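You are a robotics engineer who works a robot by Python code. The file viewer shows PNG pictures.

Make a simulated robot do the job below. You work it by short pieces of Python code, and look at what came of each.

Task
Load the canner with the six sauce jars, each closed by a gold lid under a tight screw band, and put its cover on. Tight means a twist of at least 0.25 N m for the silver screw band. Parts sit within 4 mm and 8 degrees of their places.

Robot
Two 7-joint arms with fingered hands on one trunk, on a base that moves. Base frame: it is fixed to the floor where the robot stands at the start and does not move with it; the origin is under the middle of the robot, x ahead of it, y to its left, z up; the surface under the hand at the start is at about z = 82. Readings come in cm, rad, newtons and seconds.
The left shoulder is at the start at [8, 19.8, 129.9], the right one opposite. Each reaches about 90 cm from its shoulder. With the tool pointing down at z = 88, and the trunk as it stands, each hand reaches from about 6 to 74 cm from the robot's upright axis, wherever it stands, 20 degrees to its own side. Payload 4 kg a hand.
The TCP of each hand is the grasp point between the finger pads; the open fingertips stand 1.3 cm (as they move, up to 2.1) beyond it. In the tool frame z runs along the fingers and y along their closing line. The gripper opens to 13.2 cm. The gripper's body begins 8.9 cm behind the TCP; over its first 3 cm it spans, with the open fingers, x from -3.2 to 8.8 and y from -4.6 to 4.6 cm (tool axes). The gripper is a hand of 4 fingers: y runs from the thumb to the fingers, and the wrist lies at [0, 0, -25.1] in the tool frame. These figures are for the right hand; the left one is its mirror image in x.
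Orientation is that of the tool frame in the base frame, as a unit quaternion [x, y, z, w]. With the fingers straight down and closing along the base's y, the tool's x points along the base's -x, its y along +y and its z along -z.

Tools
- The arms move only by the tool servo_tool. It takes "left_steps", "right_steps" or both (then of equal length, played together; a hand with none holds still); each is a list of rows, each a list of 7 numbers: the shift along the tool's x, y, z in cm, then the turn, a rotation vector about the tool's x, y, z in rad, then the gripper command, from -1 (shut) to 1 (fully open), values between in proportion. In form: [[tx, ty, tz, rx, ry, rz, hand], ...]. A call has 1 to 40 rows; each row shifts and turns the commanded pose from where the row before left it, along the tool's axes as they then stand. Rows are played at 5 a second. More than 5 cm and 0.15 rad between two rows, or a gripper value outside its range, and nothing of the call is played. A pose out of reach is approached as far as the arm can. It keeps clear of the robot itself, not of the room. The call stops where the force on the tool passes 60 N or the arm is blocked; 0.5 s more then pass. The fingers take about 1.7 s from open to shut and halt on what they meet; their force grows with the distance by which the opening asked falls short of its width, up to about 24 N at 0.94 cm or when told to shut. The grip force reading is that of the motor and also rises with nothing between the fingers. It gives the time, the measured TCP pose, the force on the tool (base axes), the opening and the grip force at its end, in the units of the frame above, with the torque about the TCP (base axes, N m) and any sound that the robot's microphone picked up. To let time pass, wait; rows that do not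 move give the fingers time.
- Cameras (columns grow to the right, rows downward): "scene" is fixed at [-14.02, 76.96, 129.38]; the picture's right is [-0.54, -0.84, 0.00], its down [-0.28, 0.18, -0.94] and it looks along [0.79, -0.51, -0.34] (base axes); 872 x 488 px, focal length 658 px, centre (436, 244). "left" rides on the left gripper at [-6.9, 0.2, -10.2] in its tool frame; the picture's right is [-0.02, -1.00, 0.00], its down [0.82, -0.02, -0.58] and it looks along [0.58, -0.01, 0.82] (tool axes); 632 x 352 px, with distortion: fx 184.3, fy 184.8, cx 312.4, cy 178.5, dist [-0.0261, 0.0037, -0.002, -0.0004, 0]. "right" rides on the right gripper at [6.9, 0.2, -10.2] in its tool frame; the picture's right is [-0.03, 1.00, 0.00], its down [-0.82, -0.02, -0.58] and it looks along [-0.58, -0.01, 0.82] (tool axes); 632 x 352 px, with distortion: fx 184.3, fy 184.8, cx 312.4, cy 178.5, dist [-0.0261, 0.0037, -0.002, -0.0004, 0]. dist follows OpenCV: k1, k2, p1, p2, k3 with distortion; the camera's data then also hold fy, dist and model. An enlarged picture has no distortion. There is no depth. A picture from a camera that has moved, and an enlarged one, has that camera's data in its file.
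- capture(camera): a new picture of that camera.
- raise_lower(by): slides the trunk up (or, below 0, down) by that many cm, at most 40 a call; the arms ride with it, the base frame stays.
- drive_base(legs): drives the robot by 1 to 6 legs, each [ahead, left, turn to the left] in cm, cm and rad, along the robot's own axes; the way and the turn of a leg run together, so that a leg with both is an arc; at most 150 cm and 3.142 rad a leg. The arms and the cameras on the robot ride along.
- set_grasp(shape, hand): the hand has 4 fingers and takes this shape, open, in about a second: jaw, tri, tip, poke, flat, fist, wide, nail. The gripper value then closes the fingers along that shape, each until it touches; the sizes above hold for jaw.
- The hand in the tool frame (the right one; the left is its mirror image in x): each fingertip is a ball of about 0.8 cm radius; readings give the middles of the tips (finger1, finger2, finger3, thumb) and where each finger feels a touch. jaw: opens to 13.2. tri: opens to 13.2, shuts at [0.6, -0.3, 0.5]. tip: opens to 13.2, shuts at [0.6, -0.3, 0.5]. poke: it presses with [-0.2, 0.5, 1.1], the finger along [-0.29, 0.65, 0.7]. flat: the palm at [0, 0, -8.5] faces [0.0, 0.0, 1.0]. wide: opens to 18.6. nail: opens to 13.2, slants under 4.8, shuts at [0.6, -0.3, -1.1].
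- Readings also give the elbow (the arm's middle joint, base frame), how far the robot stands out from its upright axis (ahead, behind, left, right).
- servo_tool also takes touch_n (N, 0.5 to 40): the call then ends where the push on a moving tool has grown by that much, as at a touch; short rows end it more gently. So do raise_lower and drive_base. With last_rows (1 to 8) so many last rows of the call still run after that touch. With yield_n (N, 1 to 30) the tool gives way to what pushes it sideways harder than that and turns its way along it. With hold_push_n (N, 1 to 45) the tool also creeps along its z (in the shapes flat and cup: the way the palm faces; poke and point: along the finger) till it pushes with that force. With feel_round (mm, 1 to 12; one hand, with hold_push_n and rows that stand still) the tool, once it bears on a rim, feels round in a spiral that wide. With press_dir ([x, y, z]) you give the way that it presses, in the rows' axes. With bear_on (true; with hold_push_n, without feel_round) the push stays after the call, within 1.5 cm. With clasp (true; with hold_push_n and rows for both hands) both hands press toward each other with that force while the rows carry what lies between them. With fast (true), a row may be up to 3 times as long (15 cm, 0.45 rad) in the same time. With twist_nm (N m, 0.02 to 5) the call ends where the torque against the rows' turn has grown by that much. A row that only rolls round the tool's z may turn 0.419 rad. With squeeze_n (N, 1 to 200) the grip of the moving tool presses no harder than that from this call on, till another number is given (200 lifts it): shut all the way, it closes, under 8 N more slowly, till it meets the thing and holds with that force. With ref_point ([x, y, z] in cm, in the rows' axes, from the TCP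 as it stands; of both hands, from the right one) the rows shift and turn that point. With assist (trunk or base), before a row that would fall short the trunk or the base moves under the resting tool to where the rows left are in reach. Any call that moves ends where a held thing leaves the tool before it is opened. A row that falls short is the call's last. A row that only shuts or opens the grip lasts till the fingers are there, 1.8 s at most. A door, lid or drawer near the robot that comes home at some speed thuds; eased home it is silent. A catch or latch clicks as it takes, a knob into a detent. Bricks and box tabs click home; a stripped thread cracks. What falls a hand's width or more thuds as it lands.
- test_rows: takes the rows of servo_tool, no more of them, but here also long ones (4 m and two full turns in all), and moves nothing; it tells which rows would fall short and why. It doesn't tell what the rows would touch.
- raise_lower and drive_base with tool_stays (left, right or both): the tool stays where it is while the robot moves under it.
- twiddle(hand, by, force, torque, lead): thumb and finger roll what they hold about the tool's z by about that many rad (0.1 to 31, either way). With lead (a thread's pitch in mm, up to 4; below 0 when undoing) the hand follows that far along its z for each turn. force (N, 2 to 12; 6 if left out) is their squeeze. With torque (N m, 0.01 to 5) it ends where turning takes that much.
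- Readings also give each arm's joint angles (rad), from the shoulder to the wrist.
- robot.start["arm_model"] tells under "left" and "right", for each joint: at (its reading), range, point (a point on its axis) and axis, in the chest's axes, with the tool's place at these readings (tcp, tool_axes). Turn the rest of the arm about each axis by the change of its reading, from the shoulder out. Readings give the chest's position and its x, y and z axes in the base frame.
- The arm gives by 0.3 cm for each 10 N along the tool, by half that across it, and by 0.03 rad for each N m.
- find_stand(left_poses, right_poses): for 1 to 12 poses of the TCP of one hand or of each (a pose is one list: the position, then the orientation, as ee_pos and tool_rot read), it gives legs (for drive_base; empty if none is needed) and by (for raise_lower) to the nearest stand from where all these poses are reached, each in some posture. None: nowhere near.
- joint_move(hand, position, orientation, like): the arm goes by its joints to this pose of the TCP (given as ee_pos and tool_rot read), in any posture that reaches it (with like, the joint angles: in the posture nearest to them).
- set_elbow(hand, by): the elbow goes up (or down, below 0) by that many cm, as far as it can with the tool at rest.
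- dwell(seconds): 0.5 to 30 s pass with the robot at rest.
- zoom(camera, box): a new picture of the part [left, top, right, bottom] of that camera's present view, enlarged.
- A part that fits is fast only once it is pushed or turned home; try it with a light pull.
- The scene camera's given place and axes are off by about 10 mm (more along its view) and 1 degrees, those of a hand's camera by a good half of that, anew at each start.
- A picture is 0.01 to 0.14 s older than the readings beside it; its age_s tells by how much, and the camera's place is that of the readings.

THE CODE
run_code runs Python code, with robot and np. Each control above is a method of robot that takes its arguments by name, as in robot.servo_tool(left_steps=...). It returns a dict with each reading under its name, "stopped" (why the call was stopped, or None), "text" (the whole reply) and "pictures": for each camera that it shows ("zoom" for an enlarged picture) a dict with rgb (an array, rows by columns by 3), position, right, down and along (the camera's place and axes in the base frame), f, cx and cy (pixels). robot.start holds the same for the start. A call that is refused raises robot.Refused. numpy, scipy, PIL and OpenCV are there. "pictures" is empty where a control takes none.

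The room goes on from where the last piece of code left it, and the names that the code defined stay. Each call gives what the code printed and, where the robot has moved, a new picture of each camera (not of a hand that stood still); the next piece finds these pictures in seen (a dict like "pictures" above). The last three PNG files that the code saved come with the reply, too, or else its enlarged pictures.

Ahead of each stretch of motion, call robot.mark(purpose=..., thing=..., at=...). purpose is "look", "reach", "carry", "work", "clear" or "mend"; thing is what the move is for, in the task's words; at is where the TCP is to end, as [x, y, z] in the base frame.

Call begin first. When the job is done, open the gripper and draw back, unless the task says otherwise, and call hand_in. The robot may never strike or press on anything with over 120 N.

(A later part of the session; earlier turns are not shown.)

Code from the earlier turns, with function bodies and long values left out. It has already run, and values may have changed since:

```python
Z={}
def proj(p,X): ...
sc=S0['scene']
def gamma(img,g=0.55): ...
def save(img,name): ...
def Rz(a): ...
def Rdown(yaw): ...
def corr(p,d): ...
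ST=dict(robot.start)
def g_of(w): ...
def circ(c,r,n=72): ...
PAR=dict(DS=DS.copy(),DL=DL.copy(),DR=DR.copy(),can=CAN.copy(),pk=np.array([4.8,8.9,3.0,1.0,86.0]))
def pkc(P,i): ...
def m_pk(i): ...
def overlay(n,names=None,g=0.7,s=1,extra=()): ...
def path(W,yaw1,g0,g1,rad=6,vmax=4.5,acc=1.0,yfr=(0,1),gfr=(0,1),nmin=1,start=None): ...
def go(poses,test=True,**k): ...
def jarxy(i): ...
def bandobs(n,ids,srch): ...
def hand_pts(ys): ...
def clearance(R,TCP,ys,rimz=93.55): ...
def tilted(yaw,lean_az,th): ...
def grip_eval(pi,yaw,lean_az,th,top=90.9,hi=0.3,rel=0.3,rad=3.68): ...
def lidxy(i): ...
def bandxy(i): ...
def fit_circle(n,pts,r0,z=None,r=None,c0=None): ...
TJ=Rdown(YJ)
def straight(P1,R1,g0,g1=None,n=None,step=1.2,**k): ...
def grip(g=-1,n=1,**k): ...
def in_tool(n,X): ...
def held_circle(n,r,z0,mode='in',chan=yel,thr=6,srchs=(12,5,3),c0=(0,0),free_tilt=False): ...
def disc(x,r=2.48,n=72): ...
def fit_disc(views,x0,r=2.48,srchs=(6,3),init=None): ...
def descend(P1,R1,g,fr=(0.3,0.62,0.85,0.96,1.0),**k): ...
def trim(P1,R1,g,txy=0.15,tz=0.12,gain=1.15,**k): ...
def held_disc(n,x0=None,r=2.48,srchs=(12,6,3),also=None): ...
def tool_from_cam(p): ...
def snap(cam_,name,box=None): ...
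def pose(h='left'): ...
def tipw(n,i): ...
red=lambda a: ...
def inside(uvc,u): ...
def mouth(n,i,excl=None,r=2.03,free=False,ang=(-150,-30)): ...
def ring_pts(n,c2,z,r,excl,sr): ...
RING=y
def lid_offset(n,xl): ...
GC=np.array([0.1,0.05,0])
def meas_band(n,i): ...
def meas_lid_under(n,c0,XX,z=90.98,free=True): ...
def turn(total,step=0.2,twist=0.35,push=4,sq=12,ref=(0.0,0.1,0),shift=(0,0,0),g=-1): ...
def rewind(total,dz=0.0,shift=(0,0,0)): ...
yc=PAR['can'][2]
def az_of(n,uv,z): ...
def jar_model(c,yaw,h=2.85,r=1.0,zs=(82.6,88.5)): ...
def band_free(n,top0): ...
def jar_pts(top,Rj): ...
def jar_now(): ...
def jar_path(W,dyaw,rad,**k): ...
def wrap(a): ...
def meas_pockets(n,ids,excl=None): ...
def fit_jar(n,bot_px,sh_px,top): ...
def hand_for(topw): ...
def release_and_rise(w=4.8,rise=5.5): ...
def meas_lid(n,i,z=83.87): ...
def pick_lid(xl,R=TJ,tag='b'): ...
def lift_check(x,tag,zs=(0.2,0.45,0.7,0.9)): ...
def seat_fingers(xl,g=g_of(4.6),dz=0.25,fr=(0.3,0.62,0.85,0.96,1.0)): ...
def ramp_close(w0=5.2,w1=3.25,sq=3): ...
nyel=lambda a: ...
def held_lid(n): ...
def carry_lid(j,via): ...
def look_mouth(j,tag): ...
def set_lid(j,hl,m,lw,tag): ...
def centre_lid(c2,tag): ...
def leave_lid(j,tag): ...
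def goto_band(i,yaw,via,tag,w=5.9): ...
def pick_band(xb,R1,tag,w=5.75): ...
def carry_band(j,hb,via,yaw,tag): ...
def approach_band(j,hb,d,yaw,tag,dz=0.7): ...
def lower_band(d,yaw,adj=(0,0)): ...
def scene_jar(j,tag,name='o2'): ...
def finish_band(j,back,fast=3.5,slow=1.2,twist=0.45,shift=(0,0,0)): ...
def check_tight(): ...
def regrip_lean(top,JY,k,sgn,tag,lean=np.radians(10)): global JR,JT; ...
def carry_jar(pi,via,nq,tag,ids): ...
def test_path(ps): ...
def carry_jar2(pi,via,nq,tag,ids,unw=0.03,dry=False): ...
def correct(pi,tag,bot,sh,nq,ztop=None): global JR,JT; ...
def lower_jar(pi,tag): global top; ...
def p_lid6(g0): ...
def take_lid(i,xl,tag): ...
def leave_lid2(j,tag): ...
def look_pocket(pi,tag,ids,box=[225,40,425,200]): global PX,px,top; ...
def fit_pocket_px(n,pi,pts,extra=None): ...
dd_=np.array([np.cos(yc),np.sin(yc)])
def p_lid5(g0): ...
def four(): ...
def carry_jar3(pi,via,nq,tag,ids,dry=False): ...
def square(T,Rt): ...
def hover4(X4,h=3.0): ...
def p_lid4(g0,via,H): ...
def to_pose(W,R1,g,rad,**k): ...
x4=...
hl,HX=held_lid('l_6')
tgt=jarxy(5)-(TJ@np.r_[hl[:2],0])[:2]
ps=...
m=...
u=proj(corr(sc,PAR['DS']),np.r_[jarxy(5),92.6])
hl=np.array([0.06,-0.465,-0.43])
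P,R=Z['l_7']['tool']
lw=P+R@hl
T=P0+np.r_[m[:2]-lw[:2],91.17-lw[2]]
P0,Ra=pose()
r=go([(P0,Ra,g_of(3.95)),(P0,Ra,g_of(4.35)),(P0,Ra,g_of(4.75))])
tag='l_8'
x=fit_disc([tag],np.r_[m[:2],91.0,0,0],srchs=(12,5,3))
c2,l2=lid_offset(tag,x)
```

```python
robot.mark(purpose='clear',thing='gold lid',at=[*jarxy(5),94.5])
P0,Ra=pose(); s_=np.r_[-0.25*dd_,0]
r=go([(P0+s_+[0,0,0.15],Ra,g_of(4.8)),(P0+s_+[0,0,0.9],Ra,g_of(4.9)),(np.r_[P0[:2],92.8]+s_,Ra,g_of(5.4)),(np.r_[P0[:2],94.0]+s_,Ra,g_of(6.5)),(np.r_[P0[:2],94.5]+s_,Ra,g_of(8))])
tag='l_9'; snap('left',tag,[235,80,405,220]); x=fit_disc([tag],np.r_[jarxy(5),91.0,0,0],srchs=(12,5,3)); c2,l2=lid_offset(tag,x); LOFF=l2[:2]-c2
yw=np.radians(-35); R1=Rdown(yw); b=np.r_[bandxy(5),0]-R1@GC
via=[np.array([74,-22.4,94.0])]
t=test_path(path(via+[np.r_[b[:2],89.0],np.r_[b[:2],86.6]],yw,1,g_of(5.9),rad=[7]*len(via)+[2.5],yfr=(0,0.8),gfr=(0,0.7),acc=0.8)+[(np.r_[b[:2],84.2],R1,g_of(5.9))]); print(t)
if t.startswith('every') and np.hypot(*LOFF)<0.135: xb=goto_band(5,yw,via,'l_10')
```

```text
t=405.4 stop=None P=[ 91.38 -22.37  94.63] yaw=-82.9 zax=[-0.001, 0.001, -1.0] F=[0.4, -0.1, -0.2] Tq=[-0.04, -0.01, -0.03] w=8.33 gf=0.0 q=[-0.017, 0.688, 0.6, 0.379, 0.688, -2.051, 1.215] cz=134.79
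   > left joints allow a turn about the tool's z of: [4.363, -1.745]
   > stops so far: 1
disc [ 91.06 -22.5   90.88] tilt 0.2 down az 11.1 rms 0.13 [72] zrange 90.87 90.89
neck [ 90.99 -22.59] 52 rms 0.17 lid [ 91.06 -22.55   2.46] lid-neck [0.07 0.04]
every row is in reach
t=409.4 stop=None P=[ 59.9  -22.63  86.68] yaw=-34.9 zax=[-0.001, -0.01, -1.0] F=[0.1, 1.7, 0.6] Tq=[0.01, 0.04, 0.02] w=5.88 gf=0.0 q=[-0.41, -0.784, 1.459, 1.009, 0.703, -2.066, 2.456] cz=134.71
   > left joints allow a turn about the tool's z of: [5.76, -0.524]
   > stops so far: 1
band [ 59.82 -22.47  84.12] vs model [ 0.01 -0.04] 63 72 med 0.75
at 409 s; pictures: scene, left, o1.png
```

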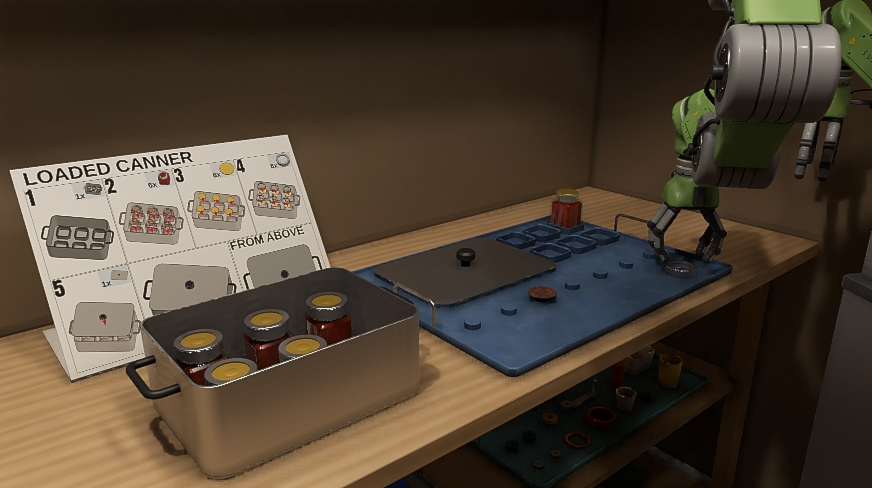

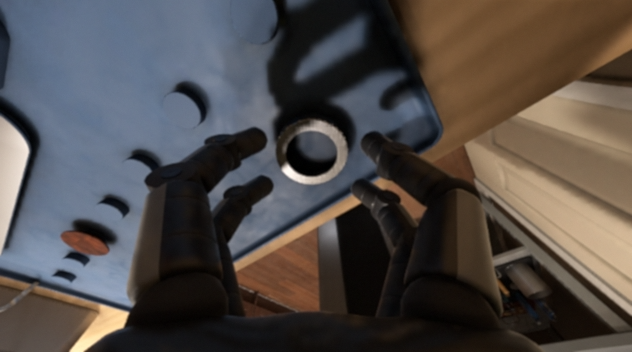

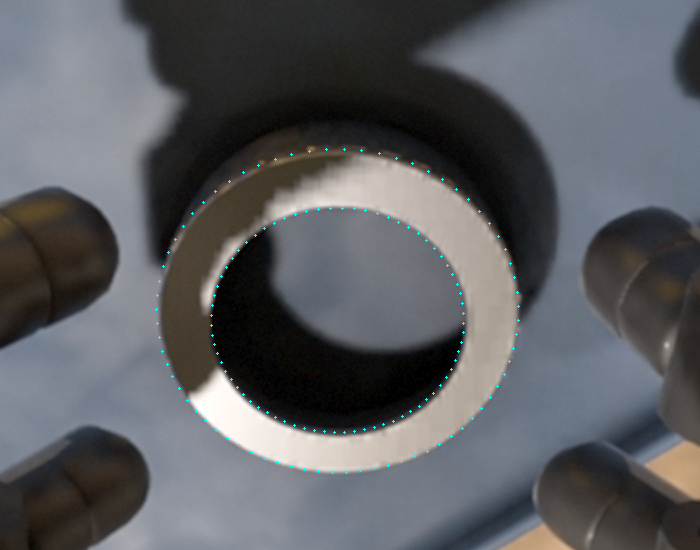

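```python
hb=pick_band(xb,Rdown(yw),'l_11'); print(hb)
YS=np.radians(13); R1=Rdown(YS); tgt=jarxy(5)-(R1@np.r_[hb[:2],0])[:2]; P0,_=pose()
via=[np.r_[P0[:2],88.5],np.array([74,-22.4,94.8])]
t=test_path(path(via+[np.r_[tgt,95.3],np.r_[tgt,94.3]],YS,-1,-1,rad=[2]+[6]*(len(via)-1)+[3],yfr=(0.2,0.9),acc=0.8)); print(t)
ok=four() and np.degrees(np.abs(hb[3:]).max())<2.5 and abs(hb[2])<0.25
if ok and t.startswith('every'): hb,d=carry_band(5,hb,via,YS,'l_12')
```

```text
t=410.7 stop=None P=[ 59.86 -22.54  84.16] yaw=-35.0 zax=[0.0, 0.0, -1.0] F=[-0.8, 0.2, 0.3] Tq=[0.02, -0.02, -0.01] w=5.73 gf=0.0 q=[-0.412, -0.756, 1.393, 0.993, 0.656, -1.993, 2.416] cz=134.71
   > left joints allow a turn about the tool's z of: [5.585, -0.698]
   > stops so far: 1
held band [-0.04  0.03 -0.1 ] tilt deg [-0.14 -0.1 ] 85 77 med 0.52
t=411.8 stop=None P=[ 59.86 -22.53  84.17] yaw=-35.0 zax=[0.0, 0.0, -1.0] F=[-1.1, -0.2, 0.1] Tq=[-0.01, 0.0, 0.03] w=4.01 gf=10.0 q=[-0.412, -0.756, 1.393, 0.993, 0.656, -1.993, 2.417] cz=134.71
   > left_touch: [[-1.56, 2.39, 0.49], [1.46, 2.26, 0.51], [1.55, -2.31, 0.48], [-1.64, -2.34, 0.46]]
   > left joints allow a turn about the tool's z of: [5.585, -0.698]
   > stops so far: 1
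tips [[-1.81, 2.78, 0.61], [1.79, 2.82, 0.48], [1.83, -2.81, 0.55], [-1.88, -2.62, 0.46]]
held band [-0.08  0.09 -0.18] tilt deg [-0.09 -0.08] 45 76 med 0.51
[-0.08  0.09 -0.18 -0.   -0.  ]
every row is in reach
t=414.9 stop=None P=[ 90.91 -22.73  94.4 ] yaw=12.9 zax=[-0.01, -0.003, -1.0] F=[-0.5, -1.3, 0.0] Tq=[-0.01, 0.0, 0.01] w=3.99 gf=10.1 q=[-0.023, 0.682, 0.716, 0.204, 0.649, -1.962, 2.843] cz=134.63
   > left_touch: [[-1.48, 2.24, 0.5], [1.6, 2.34, 0.46], [1.5, -2.25, 0.45], [-1.61, -2.28, 0.39]]
   > left joints allow a turn about the tool's z of: [5.934, -0.175]
   > stops so far: 1
held band [-0.1   0.05 -0.2 ] tilt deg [ 1.07 -0.09] 27 83 med 0.37
lid under [ 91.03 -22.45  91.06] 102 med 0.26
band-lid [-0.02 -0.17  3.57]
at 415 s; pictures: scene, left, o1.png
```

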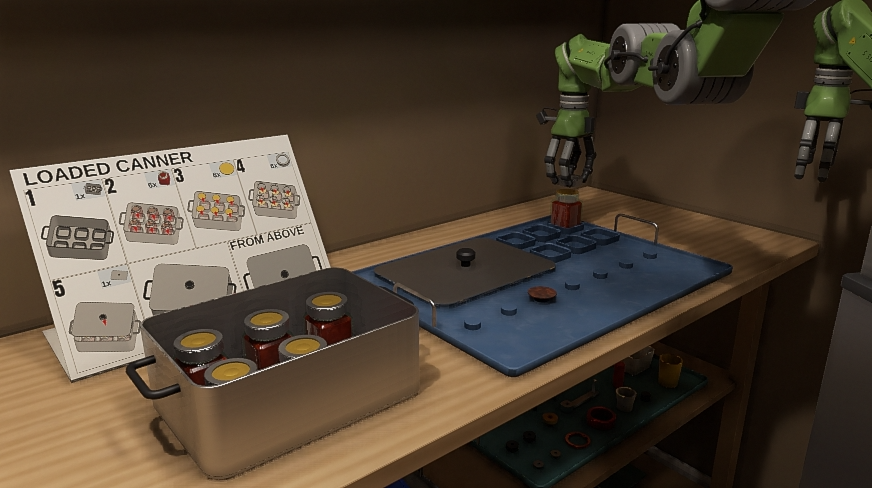

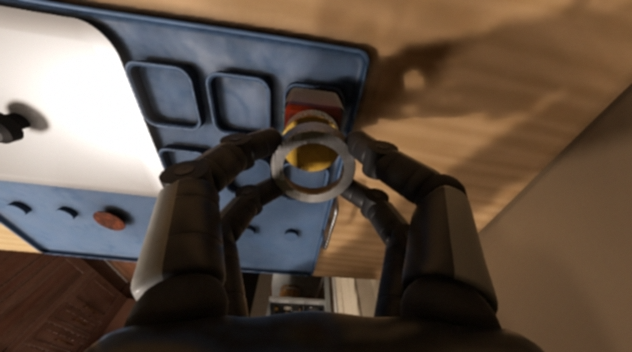

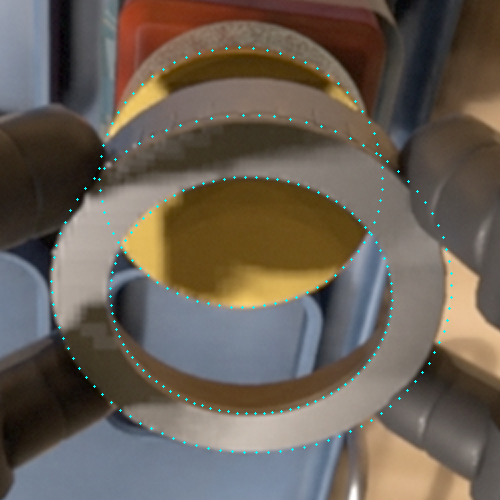

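```python
YS=np.radians(14.5)
hb,d=approach_band(5,hb,d,YS,'l_13',dz=0.9)
```

```text
t=415.8 stop=None P=[ 91.11 -22.66  93.64] yaw=14.4 zax=[0.003, 0.006, -1.0] F=[-0.8, 0.4, -0.5] Tq=[0.01, -0.03, 0.01] w=3.99 gf=9.9 q=[-0.024, 0.677, 0.702, 0.211, 0.621, -1.934, 2.857] cz=134.63
   > left_touch: [[-1.5, 2.32, 0.51], [1.61, 2.31, 0.52], [1.54, -2.36, 0.56], [-1.59, -2.25, 0.38]]
   > left joints allow a turn about the tool's z of: [5.934, -0.175]
   > stops so far: 1
held band [-0.11  0.07 -0.24] tilt deg [ 1.03 -0.23] 27 74 med 0.45
lid under [ 90.77 -22.62  90.56] 62 med 0.26
band-lid [0.38 0.09 3.14]
at 416 s; pictures: scene, left, o1.png, o2.png
```

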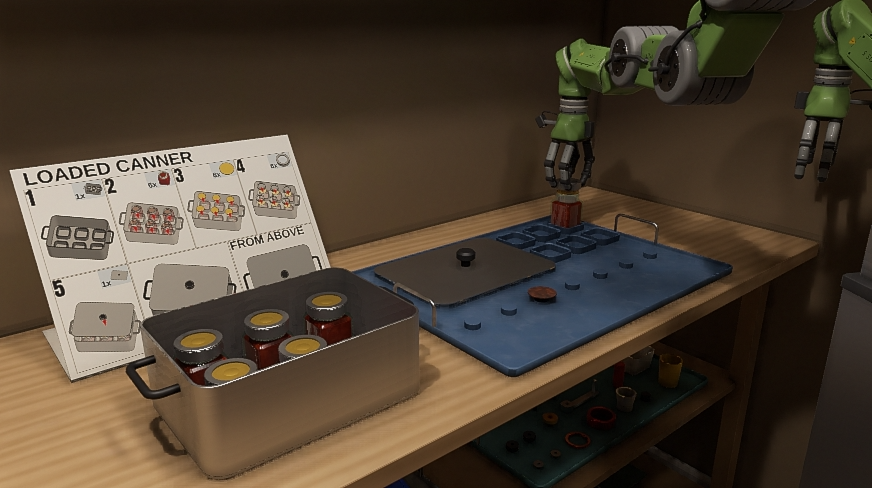

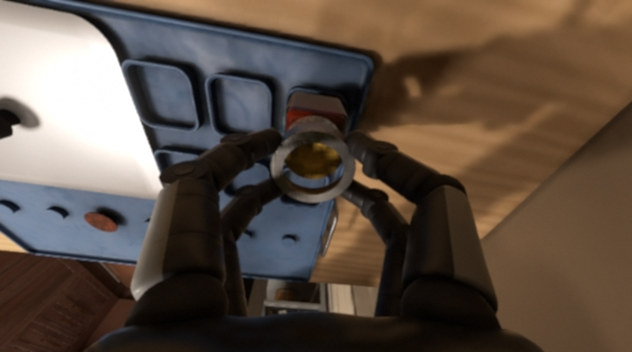

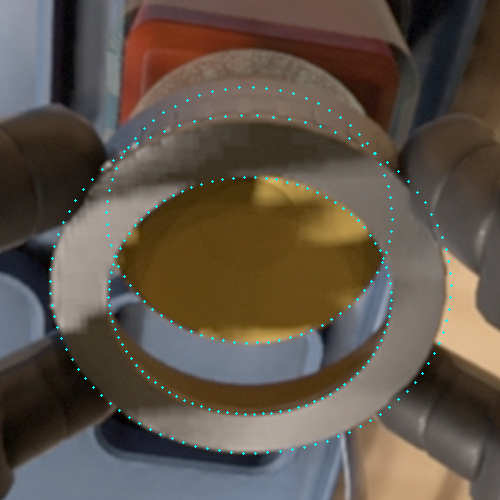

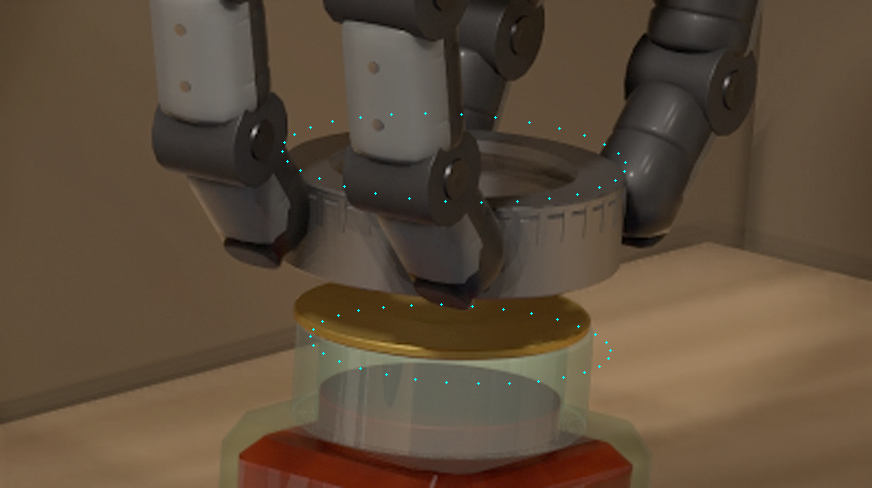

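```python
d=np.array([0.03,0.0,2.6])
r,ex=lower_band(d,YS,adj=(-0.03,-0.02))
scene_jar(5,'l_14')
```

```text
t=418.1 stop=stopped in row 9 (left hand): the force on the tool changed by as much as was asked; the commanded pose now lies on the row's line, as far along as the tool got P=[ 90.99 -22.47  92.07] yaw=14.4 zax=[-0.002, -0.002, -1.0] F=[2.4, -1.7, 0.5] Tq=[-0.01, -0.04, 0.0] w=4.0 gf=10.2 q=[-0.021, 0.681, 0.663, 0.215, 0.607, -1.892, 2.831] cz=134.63
   > left_touch: [[-1.51, 2.32, 0.51], [1.6, 2.28, 0.58], [1.46, -2.28, 0.46], [-1.57, -2.25, 0.47]]
   > left joints allow a turn about the tool's z of: [5.934, -0.175]
   > stops so far: 1
   > stopped in row 9 (left hand): the force on the tool changed by as much as was asked; the commanded pose now lies on the row's line, as far along as the tool got
went down 1.401921079901598 expected 1.6 z 92.05209880251965 92.07
at 418 s; pictures: scene, left, o2.png
```

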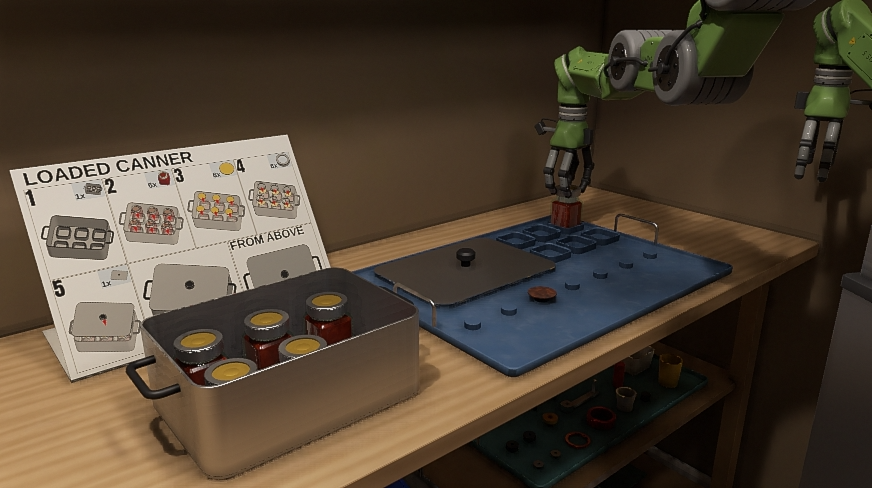

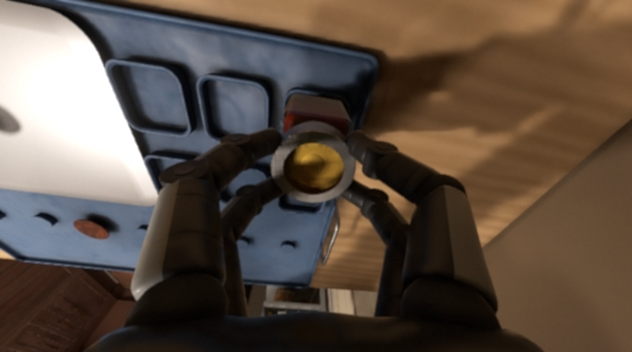

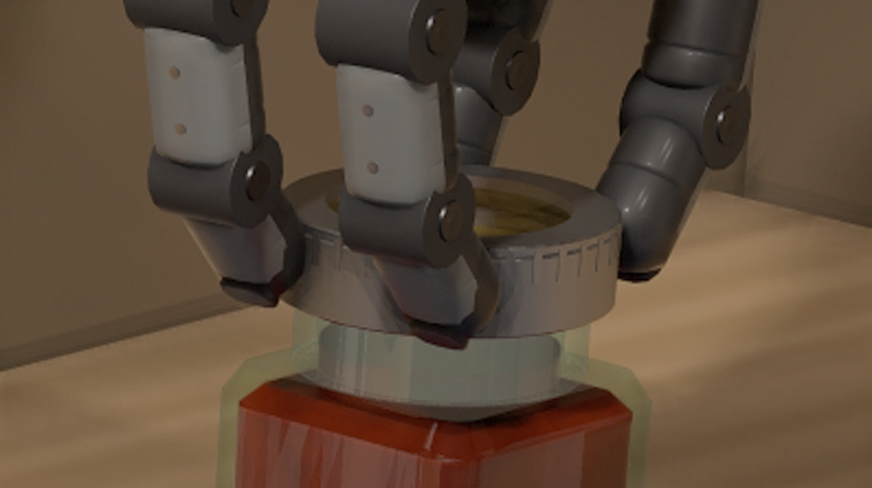

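```python
robot.mark(purpose='work',thing='silver screw band',at=[*jarxy(5),91.2])
z0=pose()[0][2]
r=turn(5.9,step=0.25,ref=(0.0,0.1,0)); print('sank',z0-pose()[0][2])
scene_jar(5,'l_15')
snap('left','l_15b',[235,100,405,240]); top=band_free('l_15b',np.r_[jarxy(5),91.7]); print(top[:2]-jarxy(5))
```

```text
t=423.4 stop=None P=[ 90.98 -22.56  91.53] yaw=36.1 zax=[-0.001, -0.003, -1.0] F=[2.0, -2.2, 4.0] Tq=[0.02, -0.03, 0.05] w=3.97 gf=11.8 q=[-0.019, 0.764, 0.199, 0.754, 0.735, -2.122, -2.946] cz=134.64
   > left_touch: [[-1.54, 2.34, 0.44], [1.53, 2.4, 0.59], [1.5, -2.28, 0.5], [-1.62, -2.34, 0.52]]
   > left joints allow a turn about the tool's z of: [0.0, -6.109]
   > stops so far: 1
tips [[-1.77, 2.64, 0.52], [1.82, 2.79, 0.5], [1.83, -2.67, 0.52], [-1.88, -2.62, 0.46]]
sank 0.5491138102421189
band top [ 91.05 -22.45  91.74] in tool [-0.06  0.08 -0.24] 60 37 med 0.64
[ 0.15 -0.09]
at 423 s; pictures: scene, left, o2.png
```

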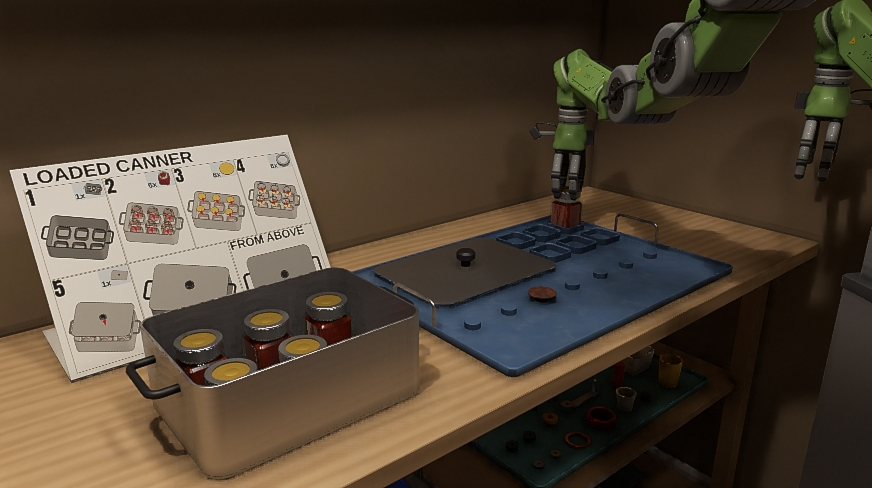

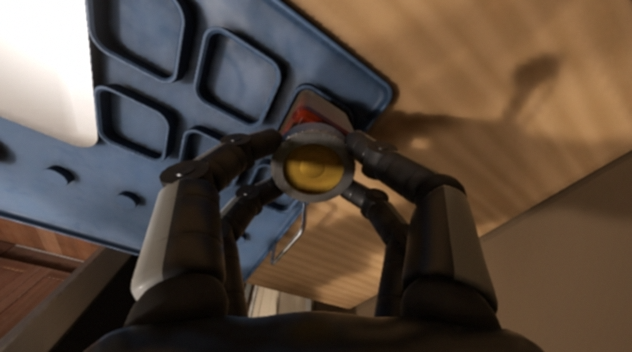

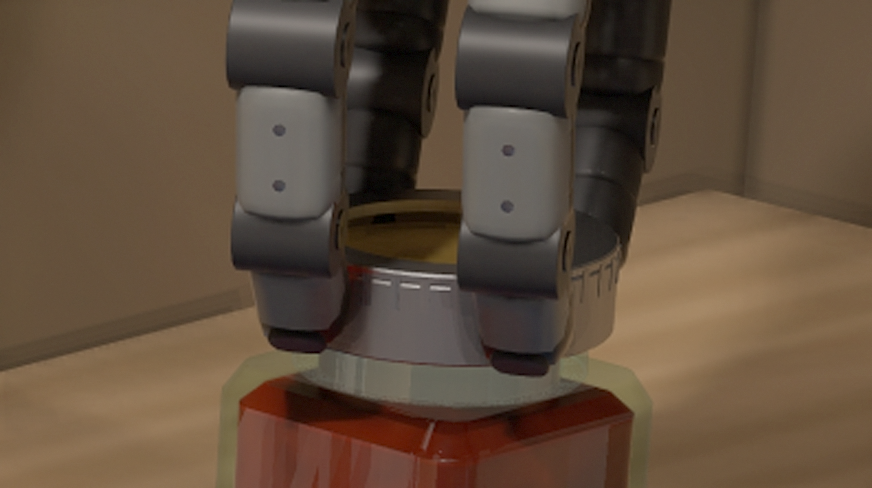

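```python
r=finish_band(5,4.90,shift=(0.08,-0.03,0.08))
if r['stopped'] and 'torque' in r['stopped']: r=check_tight()
scene_jar(5,'l_16')
snap('left','l_17',[235,70,405,240]); P,R=Z['l_17']['tool']; top=band_free('l_17',np.r_[jarxy(5),91.25])
ex=jar_pts(top,Rz(np.radians(4.6))); save(overlay('l_17',s=2,g=.5,extra=ex[:2]),'o1')
JY=np.radians(4.7); yw=JY+np.pi/2; RG=tilted(yw,yw+np.pi/2,np.radians(10)); want=np.array([0.03,0.07-0.134,-0.24]); T=top-RG@want
P0,Ra=pose(); ps=[(T,RG,0),(T+[0,0,13.4],RG,0)]
for k,(x_,y_) in enumerate([(87,-3),(82,16),(72,34),tuple(pkc(PAR,5))]):
    ps.append((np.array([x_,y_,104.4]),Rz((k+1)/4*(np.pi+yc-JY))@RG,0))
ps.append((np.r_[pkc(PAR,5),91.0],ps[-1][1],0)); print(test_path(ps))
```

```text
t=427.9 stop=None P=[ 91.08 -22.41  91.43] yaw=-42.6 zax=[-0.001, -0.002, -1.0] F=[0.1, -0.1, 0.0] Tq=[-0.01, 0.0, 0.02] w=5.49 gf=0.0 q=[-0.019, 0.686, 0.611, 0.267, 0.611, -1.899, 1.84] cz=134.63
   > left joints allow a turn about the tool's z of: [4.887, -1.222]
   > stops so far: 1
t=429.7 stop=None P=[ 91.12 -22.41  91.41] yaw=-42.8 zax=[-0.001, -0.004, -1.0] F=[-1.4, -0.6, -1.0] Tq=[-0.03, 0.04, 0.04] w=4.26 gf=12.4 q=[-0.017, 0.688, 0.607, 0.267, 0.613, -1.897, 1.834] cz=134.63
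   > left_touch: [[-1.59, 2.37, 0.5], [1.49, 2.42, 0.53], [1.63, -2.39, 0.53], [-1.45, -2.42, 0.41]]
   > left joints allow a turn about the tool's z of: [4.887, -1.222]
   > stops so far: 1
tips [[-1.71, 2.68, 0.43], [1.81, 2.73, 0.46], [1.77, -2.77, 0.54], [-1.9, -2.79, 0.53]]
t=434.9 stop=stopped in row 21 (left hand): the torque grew by the amount asked; the commanded pose is now the measured one P=[ 91.21 -22.5   91.1 ] yaw=92.8 zax=[0.0, -0.006, -1.0] F=[-4.2, -1.8, 1.3] Tq=[-0.04, 0.05, 0.29] w=4.19 gf=12.0 q=[-0.016, 0.75, 0.281, 0.641, 0.698, -2.056, -2.004] cz=134.64
   > left_touch: [[-1.5, 2.37, 0.34], [1.57, 2.3, 0.5], [1.5, -2.34, 0.5], [-1.69, -2.28, 0.37]]
   > left joints allow a turn about the tool's z of: [1.047, -5.061]
   > stops so far: 1
   > stopped in row 21 (left hand): the torque grew by the amount asked; the commanded pose is now the measured one
turned 3.918352257611706 sank 0.31841999349990147 [[-1.82, 2.8, 0.41], [1.81, 2.73, 0.46], [1.8, -2.71, 0.51], [-1.9, -2.69, 0.41]]
t=436.0 stop=stopped in row 3 (left hand): the torque grew by the amount asked; the commanded pose is now the measured one P=[ 91.19 -22.51  91.1 ] yaw=91.3 zax=[-0.003, -0.009, -1.0] F=[-3.3, -1.4, 0.2] Tq=[-0.01, 0.01, 0.31] w=4.19 gf=12.2 q=[-0.016, 0.745, 0.284, 0.646, 0.703, -2.058, -2.025] cz=134.64
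   > left_touch: [[-1.51, 2.47, 0.42], [1.56, 2.31, 0.53], [1.51, -2.31, 0.54], [-1.74, -2.35, 0.45]]
   > left joints allow a turn about the tool's z of: [0.873, -5.061]
   > stops so far: 1
   > stopped in row 3 (left hand): the torque grew by the amount asked; the commanded pose is now the measured one
band top [ 90.96 -22.31  91.26] in tool [-0.12  0.05 -0.31] 55 90 med 0.52
every row is in reach
at 436 s; pictures: scene, left, o2.png, o1.png
```

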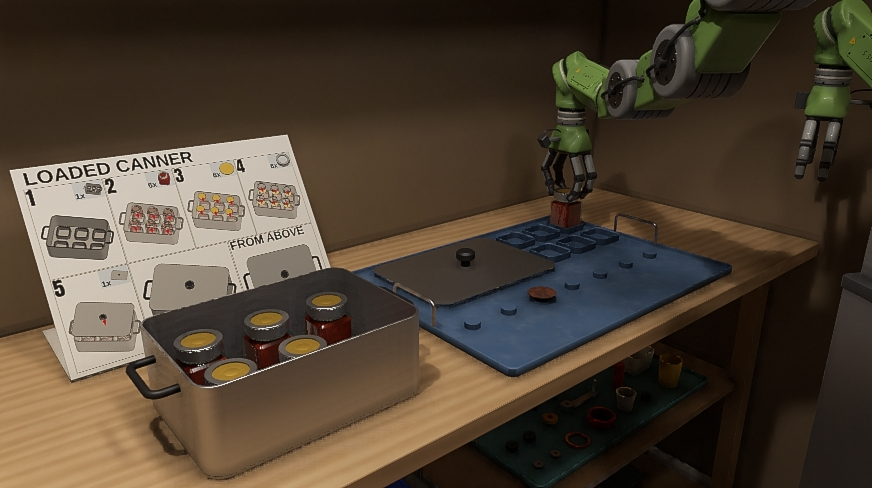

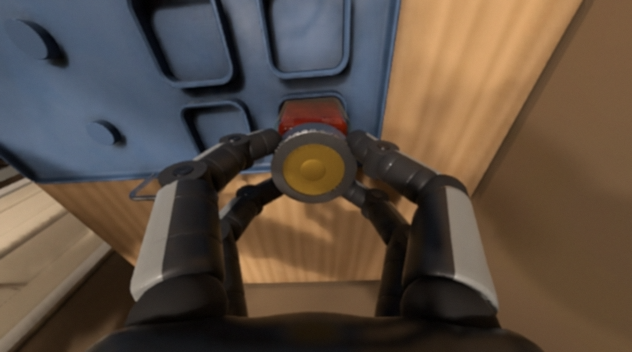

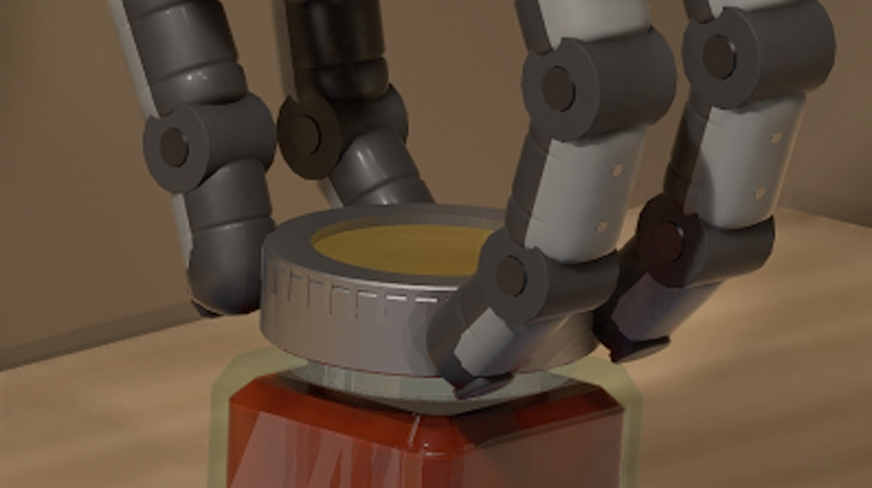

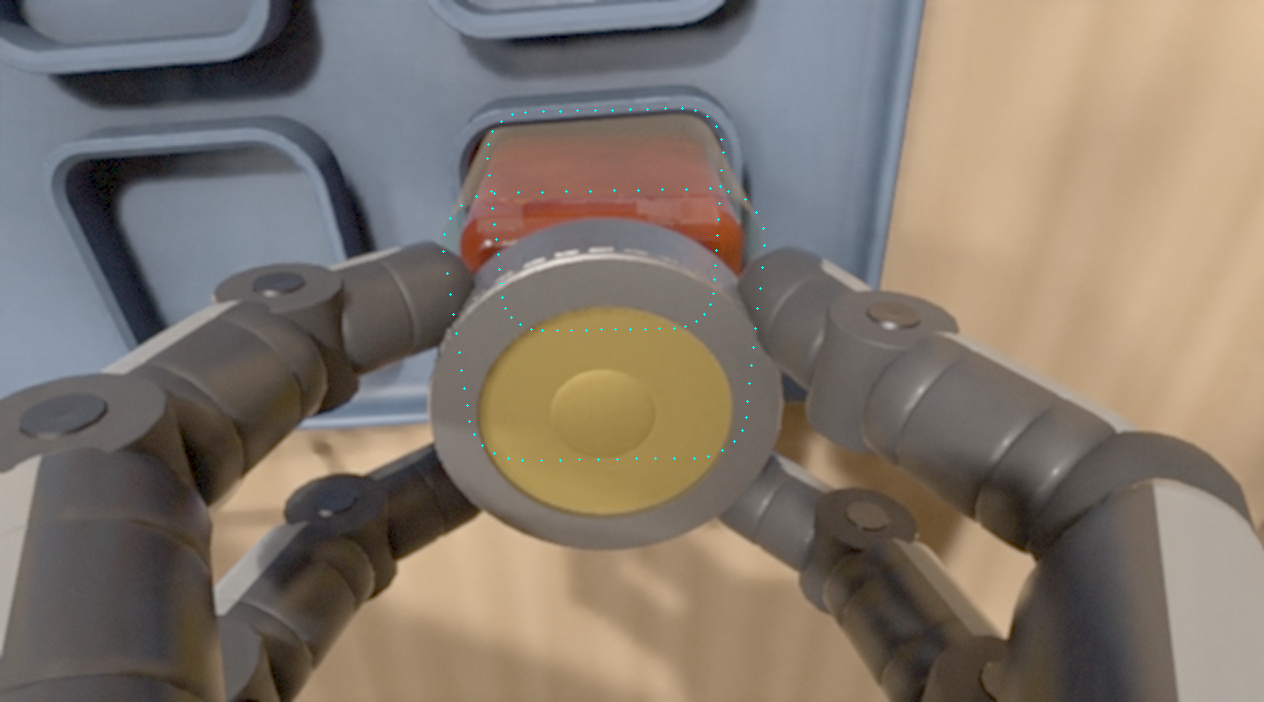

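```python
JY=np.radians(3.6)
top=regrip_lean(top,JY,1,+1,'l_18')
ex=jar_pts(top,Rz(JY)); snap('left','l_18b',[235,70,405,240]); save(overlay('l_18b',s=2,g=.5,extra=ex[:2]),'o1'); scene_jar(5,'l_19')
ps=carry_jar3(5,[np.array([82,18,104.7]),np.array([68,38,104.7])],2,'l_20',[2,5],dry=True)
```

```text
t=438.2 stop=None P=[ 91.07 -22.35  91.1 ] yaw=93.3 zax=[0.176, 0.009, -0.984] F=[0.6, -0.3, 1.1] Tq=[-0.01, -0.01, 0.02] w=5.47 gf=0.1 q=[-0.054, 0.518, 0.394, 0.883, 0.583, -2.007, -1.993] cz=134.6
   > left joints allow a turn about the tool's z of: [1.047, -5.061]
   > stops so far: 1
band top [ 90.98 -22.41  91.31] in tool [ 0.08  0.09 -0.29] 49 83 med 0.57
t=439.7 stop=None P=[ 91.06 -22.47  91.09] yaw=93.3 zax=[0.17, 0.015, -0.985] F=[-1.7, 0.0, -0.3] Tq=[0.06, 0.21, 0.0] w=3.98 gf=14.3 q=[-0.054, 0.525, 0.393, 0.874, 0.588, -2.014, -1.99] cz=134.6
   > left_touch: [[-1.55, 2.57, 0.86], [1.62, 2.49, 0.53], [1.54, -2.38, 0.49], [-1.57, -2.17, 0.42]]
   > left joints allow a turn about the tool's z of: [1.047, -5.061]
   > stops so far: 1
tips [[-1.77, 2.79, 0.46], [1.76, 3.04, 0.49], [1.79, -2.66, 0.49], [-1.92, -2.57, 0.49]]
band top [ 90.93 -22.44  91.22] in tool [ 0.03  0.07 -0.26] 51 85 med 0.6
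tips rel band top [-1.17 -1.24 -0.28 -0.29]
34 every row is in reach
[([67.3, 37.3, 104.5], -114), ([64.7, 39.5, 104.5], -106), ([61.8, 41.4, 104.5], -98), ([58.9, 43.0, 104.4], -90), ([56.6, 44.3, 103.0], -83), ([56.2, 44.5, 100.4], -83), ([56.2, 44.5, 98.2], -83), ([56.2, 44.5, 96.7], -83), ([56.2, 44.5, 95.6], -83), ([56.2, 44.5, 95.1], -83)]
at 440 s; pictures: scene, left, o1.png, o2.png
```

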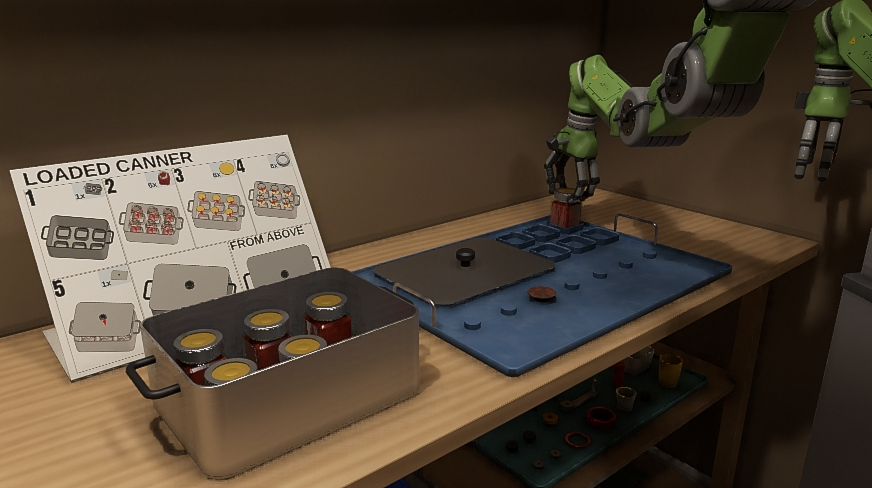

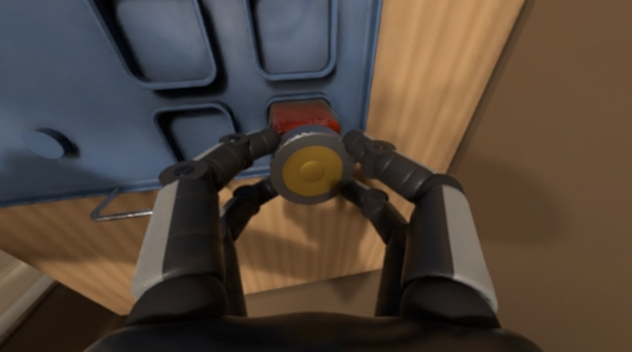

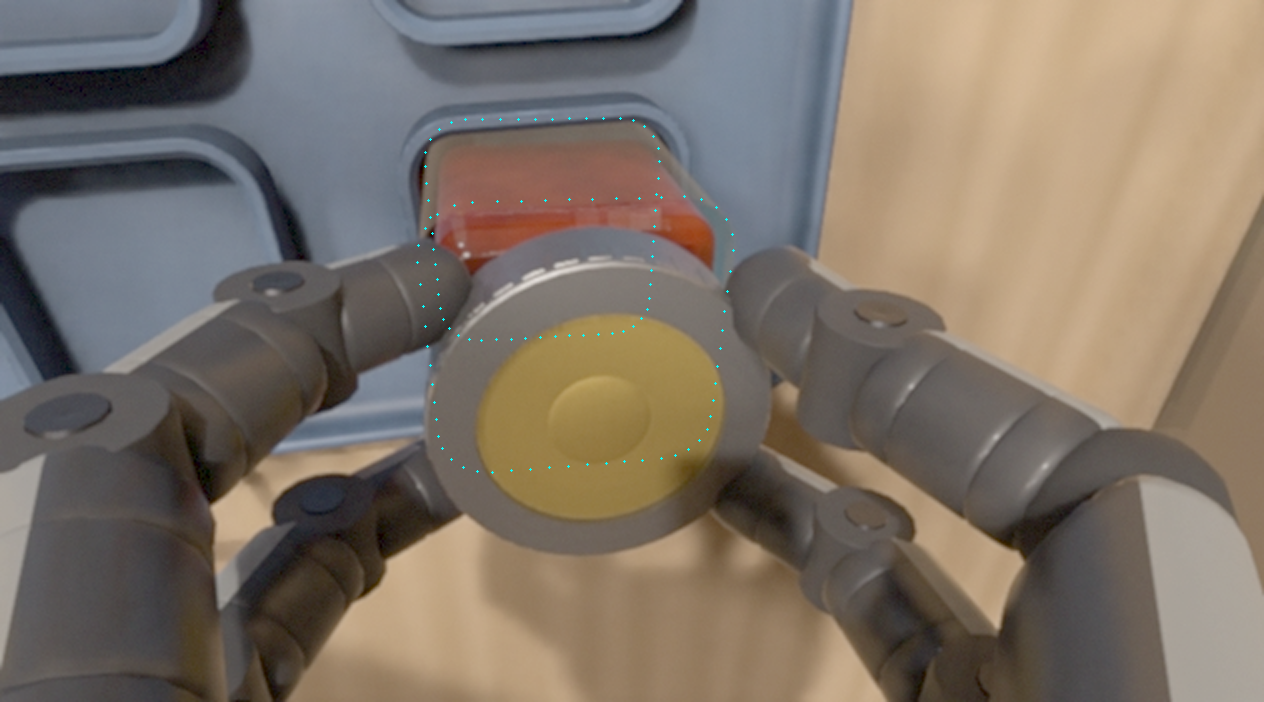

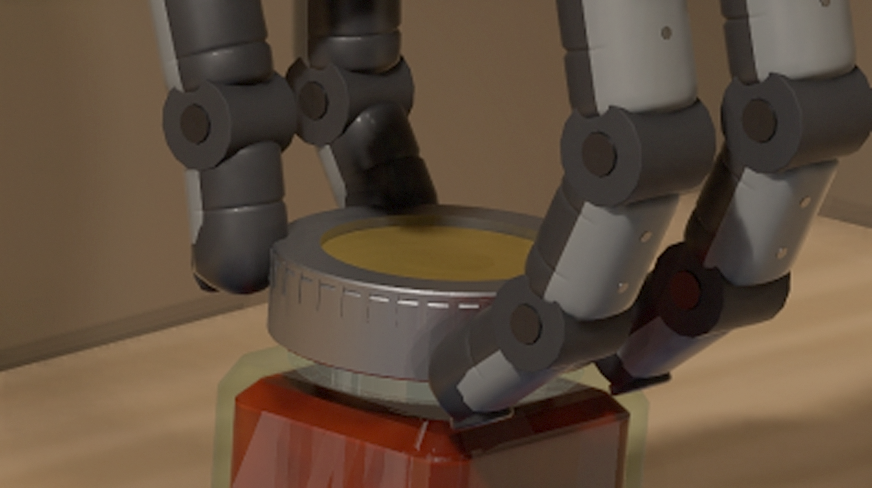

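```python
carry_jar3(5,[np.array([82,18,104.7]),np.array([68,38,104.7])],2,'l_20',[2,5])
print(ST['left_fingertips'])
```

```text
34 every row is in reach
[([67.3, 37.3, 104.5], -114), ([64.7, 39.5, 104.5], -106), ([61.8, 41.4, 104.5], -98), ([58.9, 43.0, 104.4], -90), ([56.6, 44.3, 103.0], -83), ([56.2, 44.5, 100.4], -83), ([56.2, 44.5, 98.2], -83), ([56.2, 44.5, 96.7], -83), ([56.2, 44.5, 95.6], -83), ([56.2, 44.5, 95.1], -83)]
t=447.7 stop=None P=[56.03 44.59 94.71] yaw=-83.1 zax=[-0.158, -0.025, -0.987] F=[0.4, 0.0, -3.3] Tq=[-0.01, 0.01, 0.0] w=3.98 gf=20.1 q=[1.484, 0.131, 1.246, 0.356, 0.709, -2.302, -0.168] cz=134.55
   > left_touch: [[-1.47, 2.39, 0.45], [1.61, 2.5, 0.51], [1.53, -2.45, 0.39], [-1.62, -2.03, 0.4]]
   > left joints allow a turn about the tool's z of: [3.142, -3.142]
   > stops so far: 1
band top [56.09 44.86 94.93] in tool [ 0.12  0.07 -0.27] 63 90 med 0.64
pockets offset [0.08 0.02 0.01] yaw 0.34 [22, 15] med 0.17
jar bottom [56.17 44.82 86.33] pocket [56.43 44.58 85.53]
[[-1.78, 2.66, 0.56], [1.71, 2.91, 0.43], [1.79, -2.66, 0.49], [-1.84, -2.54, 0.31]]
at 448 s; pictures: scene, left, o2.png, o1.png
```

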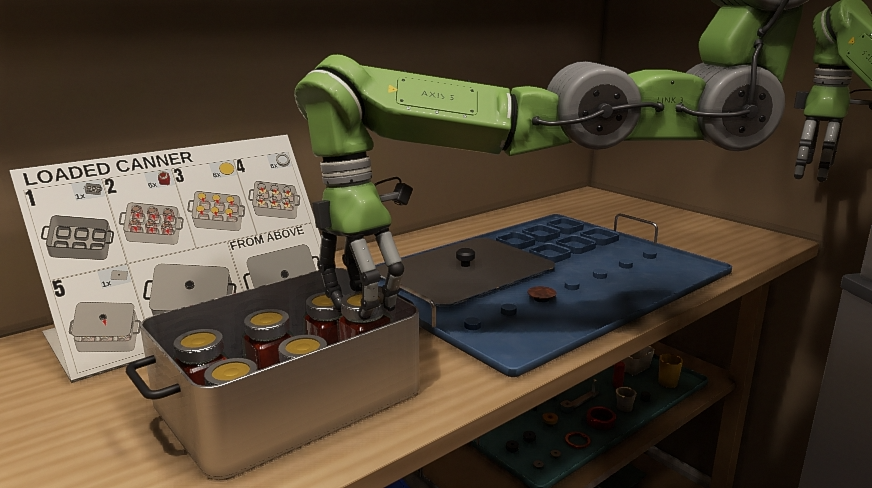

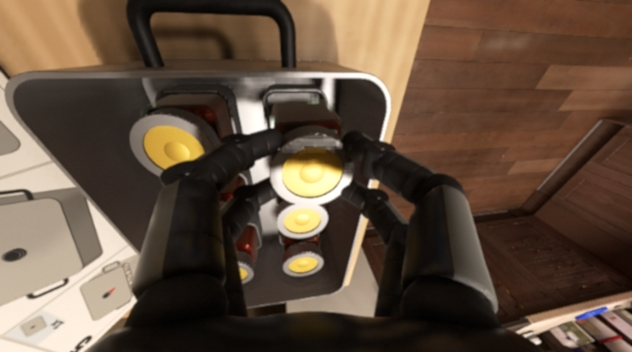

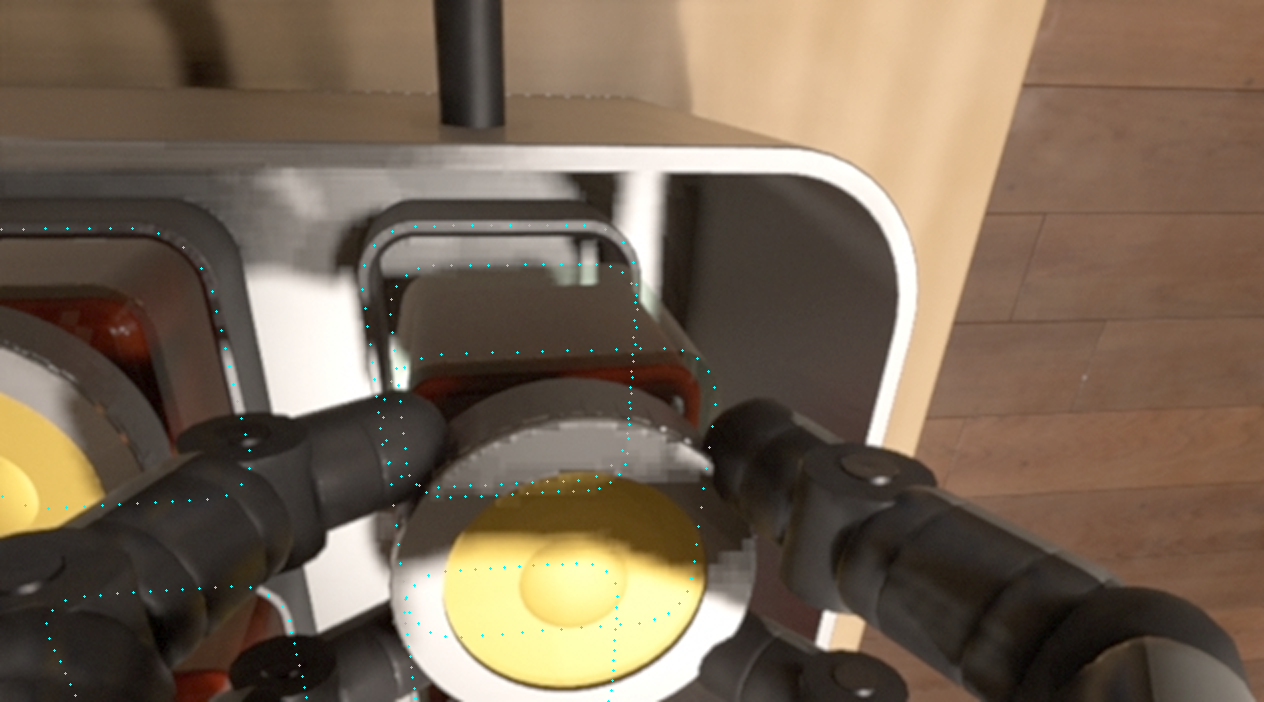

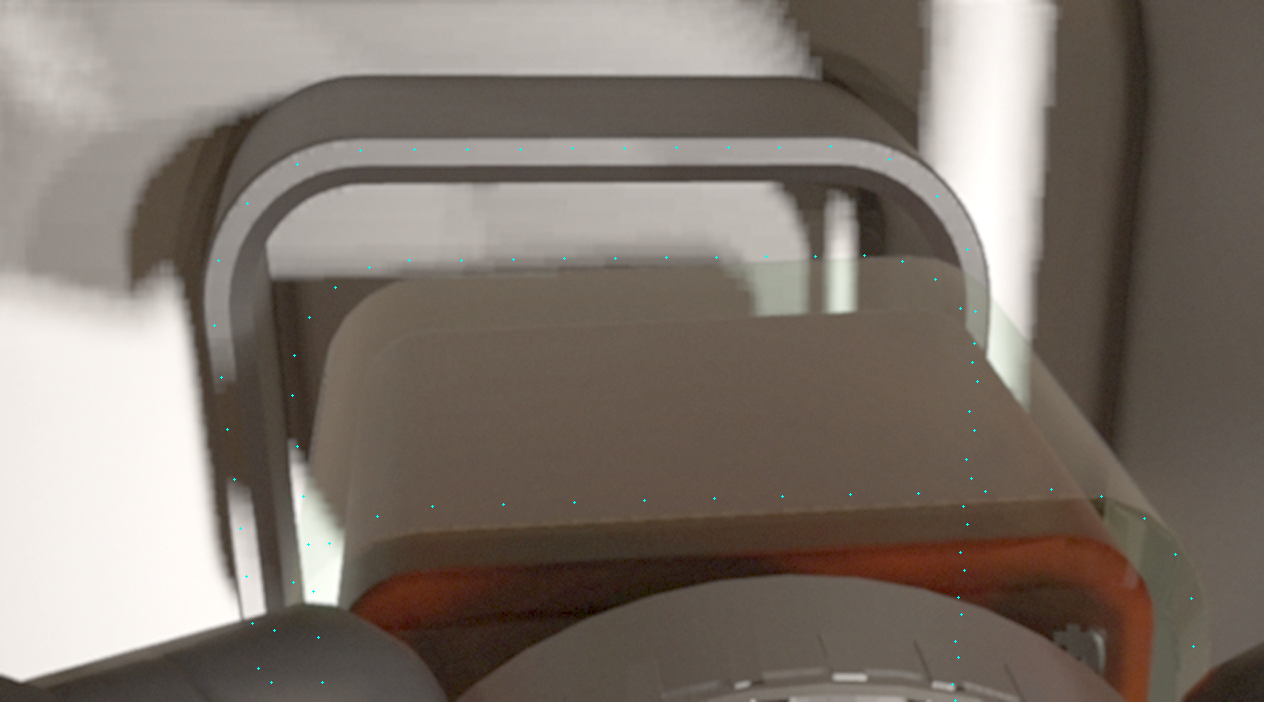

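```python
T,Rt=correct(5,'l_20',[(327,360),(345,315),(380,288),(430,277),(600,270),(780,261),(900,255),(950,262),(985,290)],[(430,530),(700,516),(1050,498),(1160,520),(1200,570),(1209,630)],2)
ys=np.abs(np.array(ST['left_fingertips'])[:,1]); Tf=T.copy(); Tf[2]-=3.6
print('wall clearance seated',clearance(Rt,Tf,ys),'opened',clearance(Rt,Tf,[3.2]*4))
r=square(T,Rt); look_pocket(5,'l_21',[2,5])
```

```text
rot deg [-0.01  2.05  1.91] res [ 1.   2.8  1.  -2.2 -2.7 -1.7 -0.3  3.   3.1 -3.7 -3.7 -3.6  0.4  1.7  1.4 -0.   0.7  0.7] bottom [55.86 44.82 86.34] axis [0.03 0.01 1.  ] yaw -170.8
move [ 0.35 -0.28 -0.01] rot [ 0.25 -1.5  -1.63]
wall clearance seated 0.4750366291463942 opened 0.09762261260859728
t=448.8 stop=None P=[56.33 44.26 94.74] yaw=-84.6 zax=[-0.133, -0.016, -0.991] F=[0.6, -1.2, -3.7] Tq=[-0.02, 0.01, 0.0] w=3.98 gf=19.7 q=[1.484, 0.094, 1.269, 0.382, 0.721, -2.292, -0.195] cz=134.55
   > left_touch: [[-1.49, 2.4, 0.54], [1.58, 2.49, 0.53], [1.45, -2.4, 0.37], [-1.6, -2.14, 0.44]]
   > left joints allow a turn about the tool's z of: [3.142, -3.316]
   > stops so far: 1
band top [56.55 44.3  94.95] in tool [ 0.12  0.09 -0.26] 56 90 med 0.55
pockets offset [0.04 0.09 0.01] yaw 0.0 [16, 2] med 0.14
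jar bottom [56.54 44.31 86.35] pocket [56.33 44.67 85.53]
at 449 s; pictures: scene, left, o3.png, o2.png, o1.png
```

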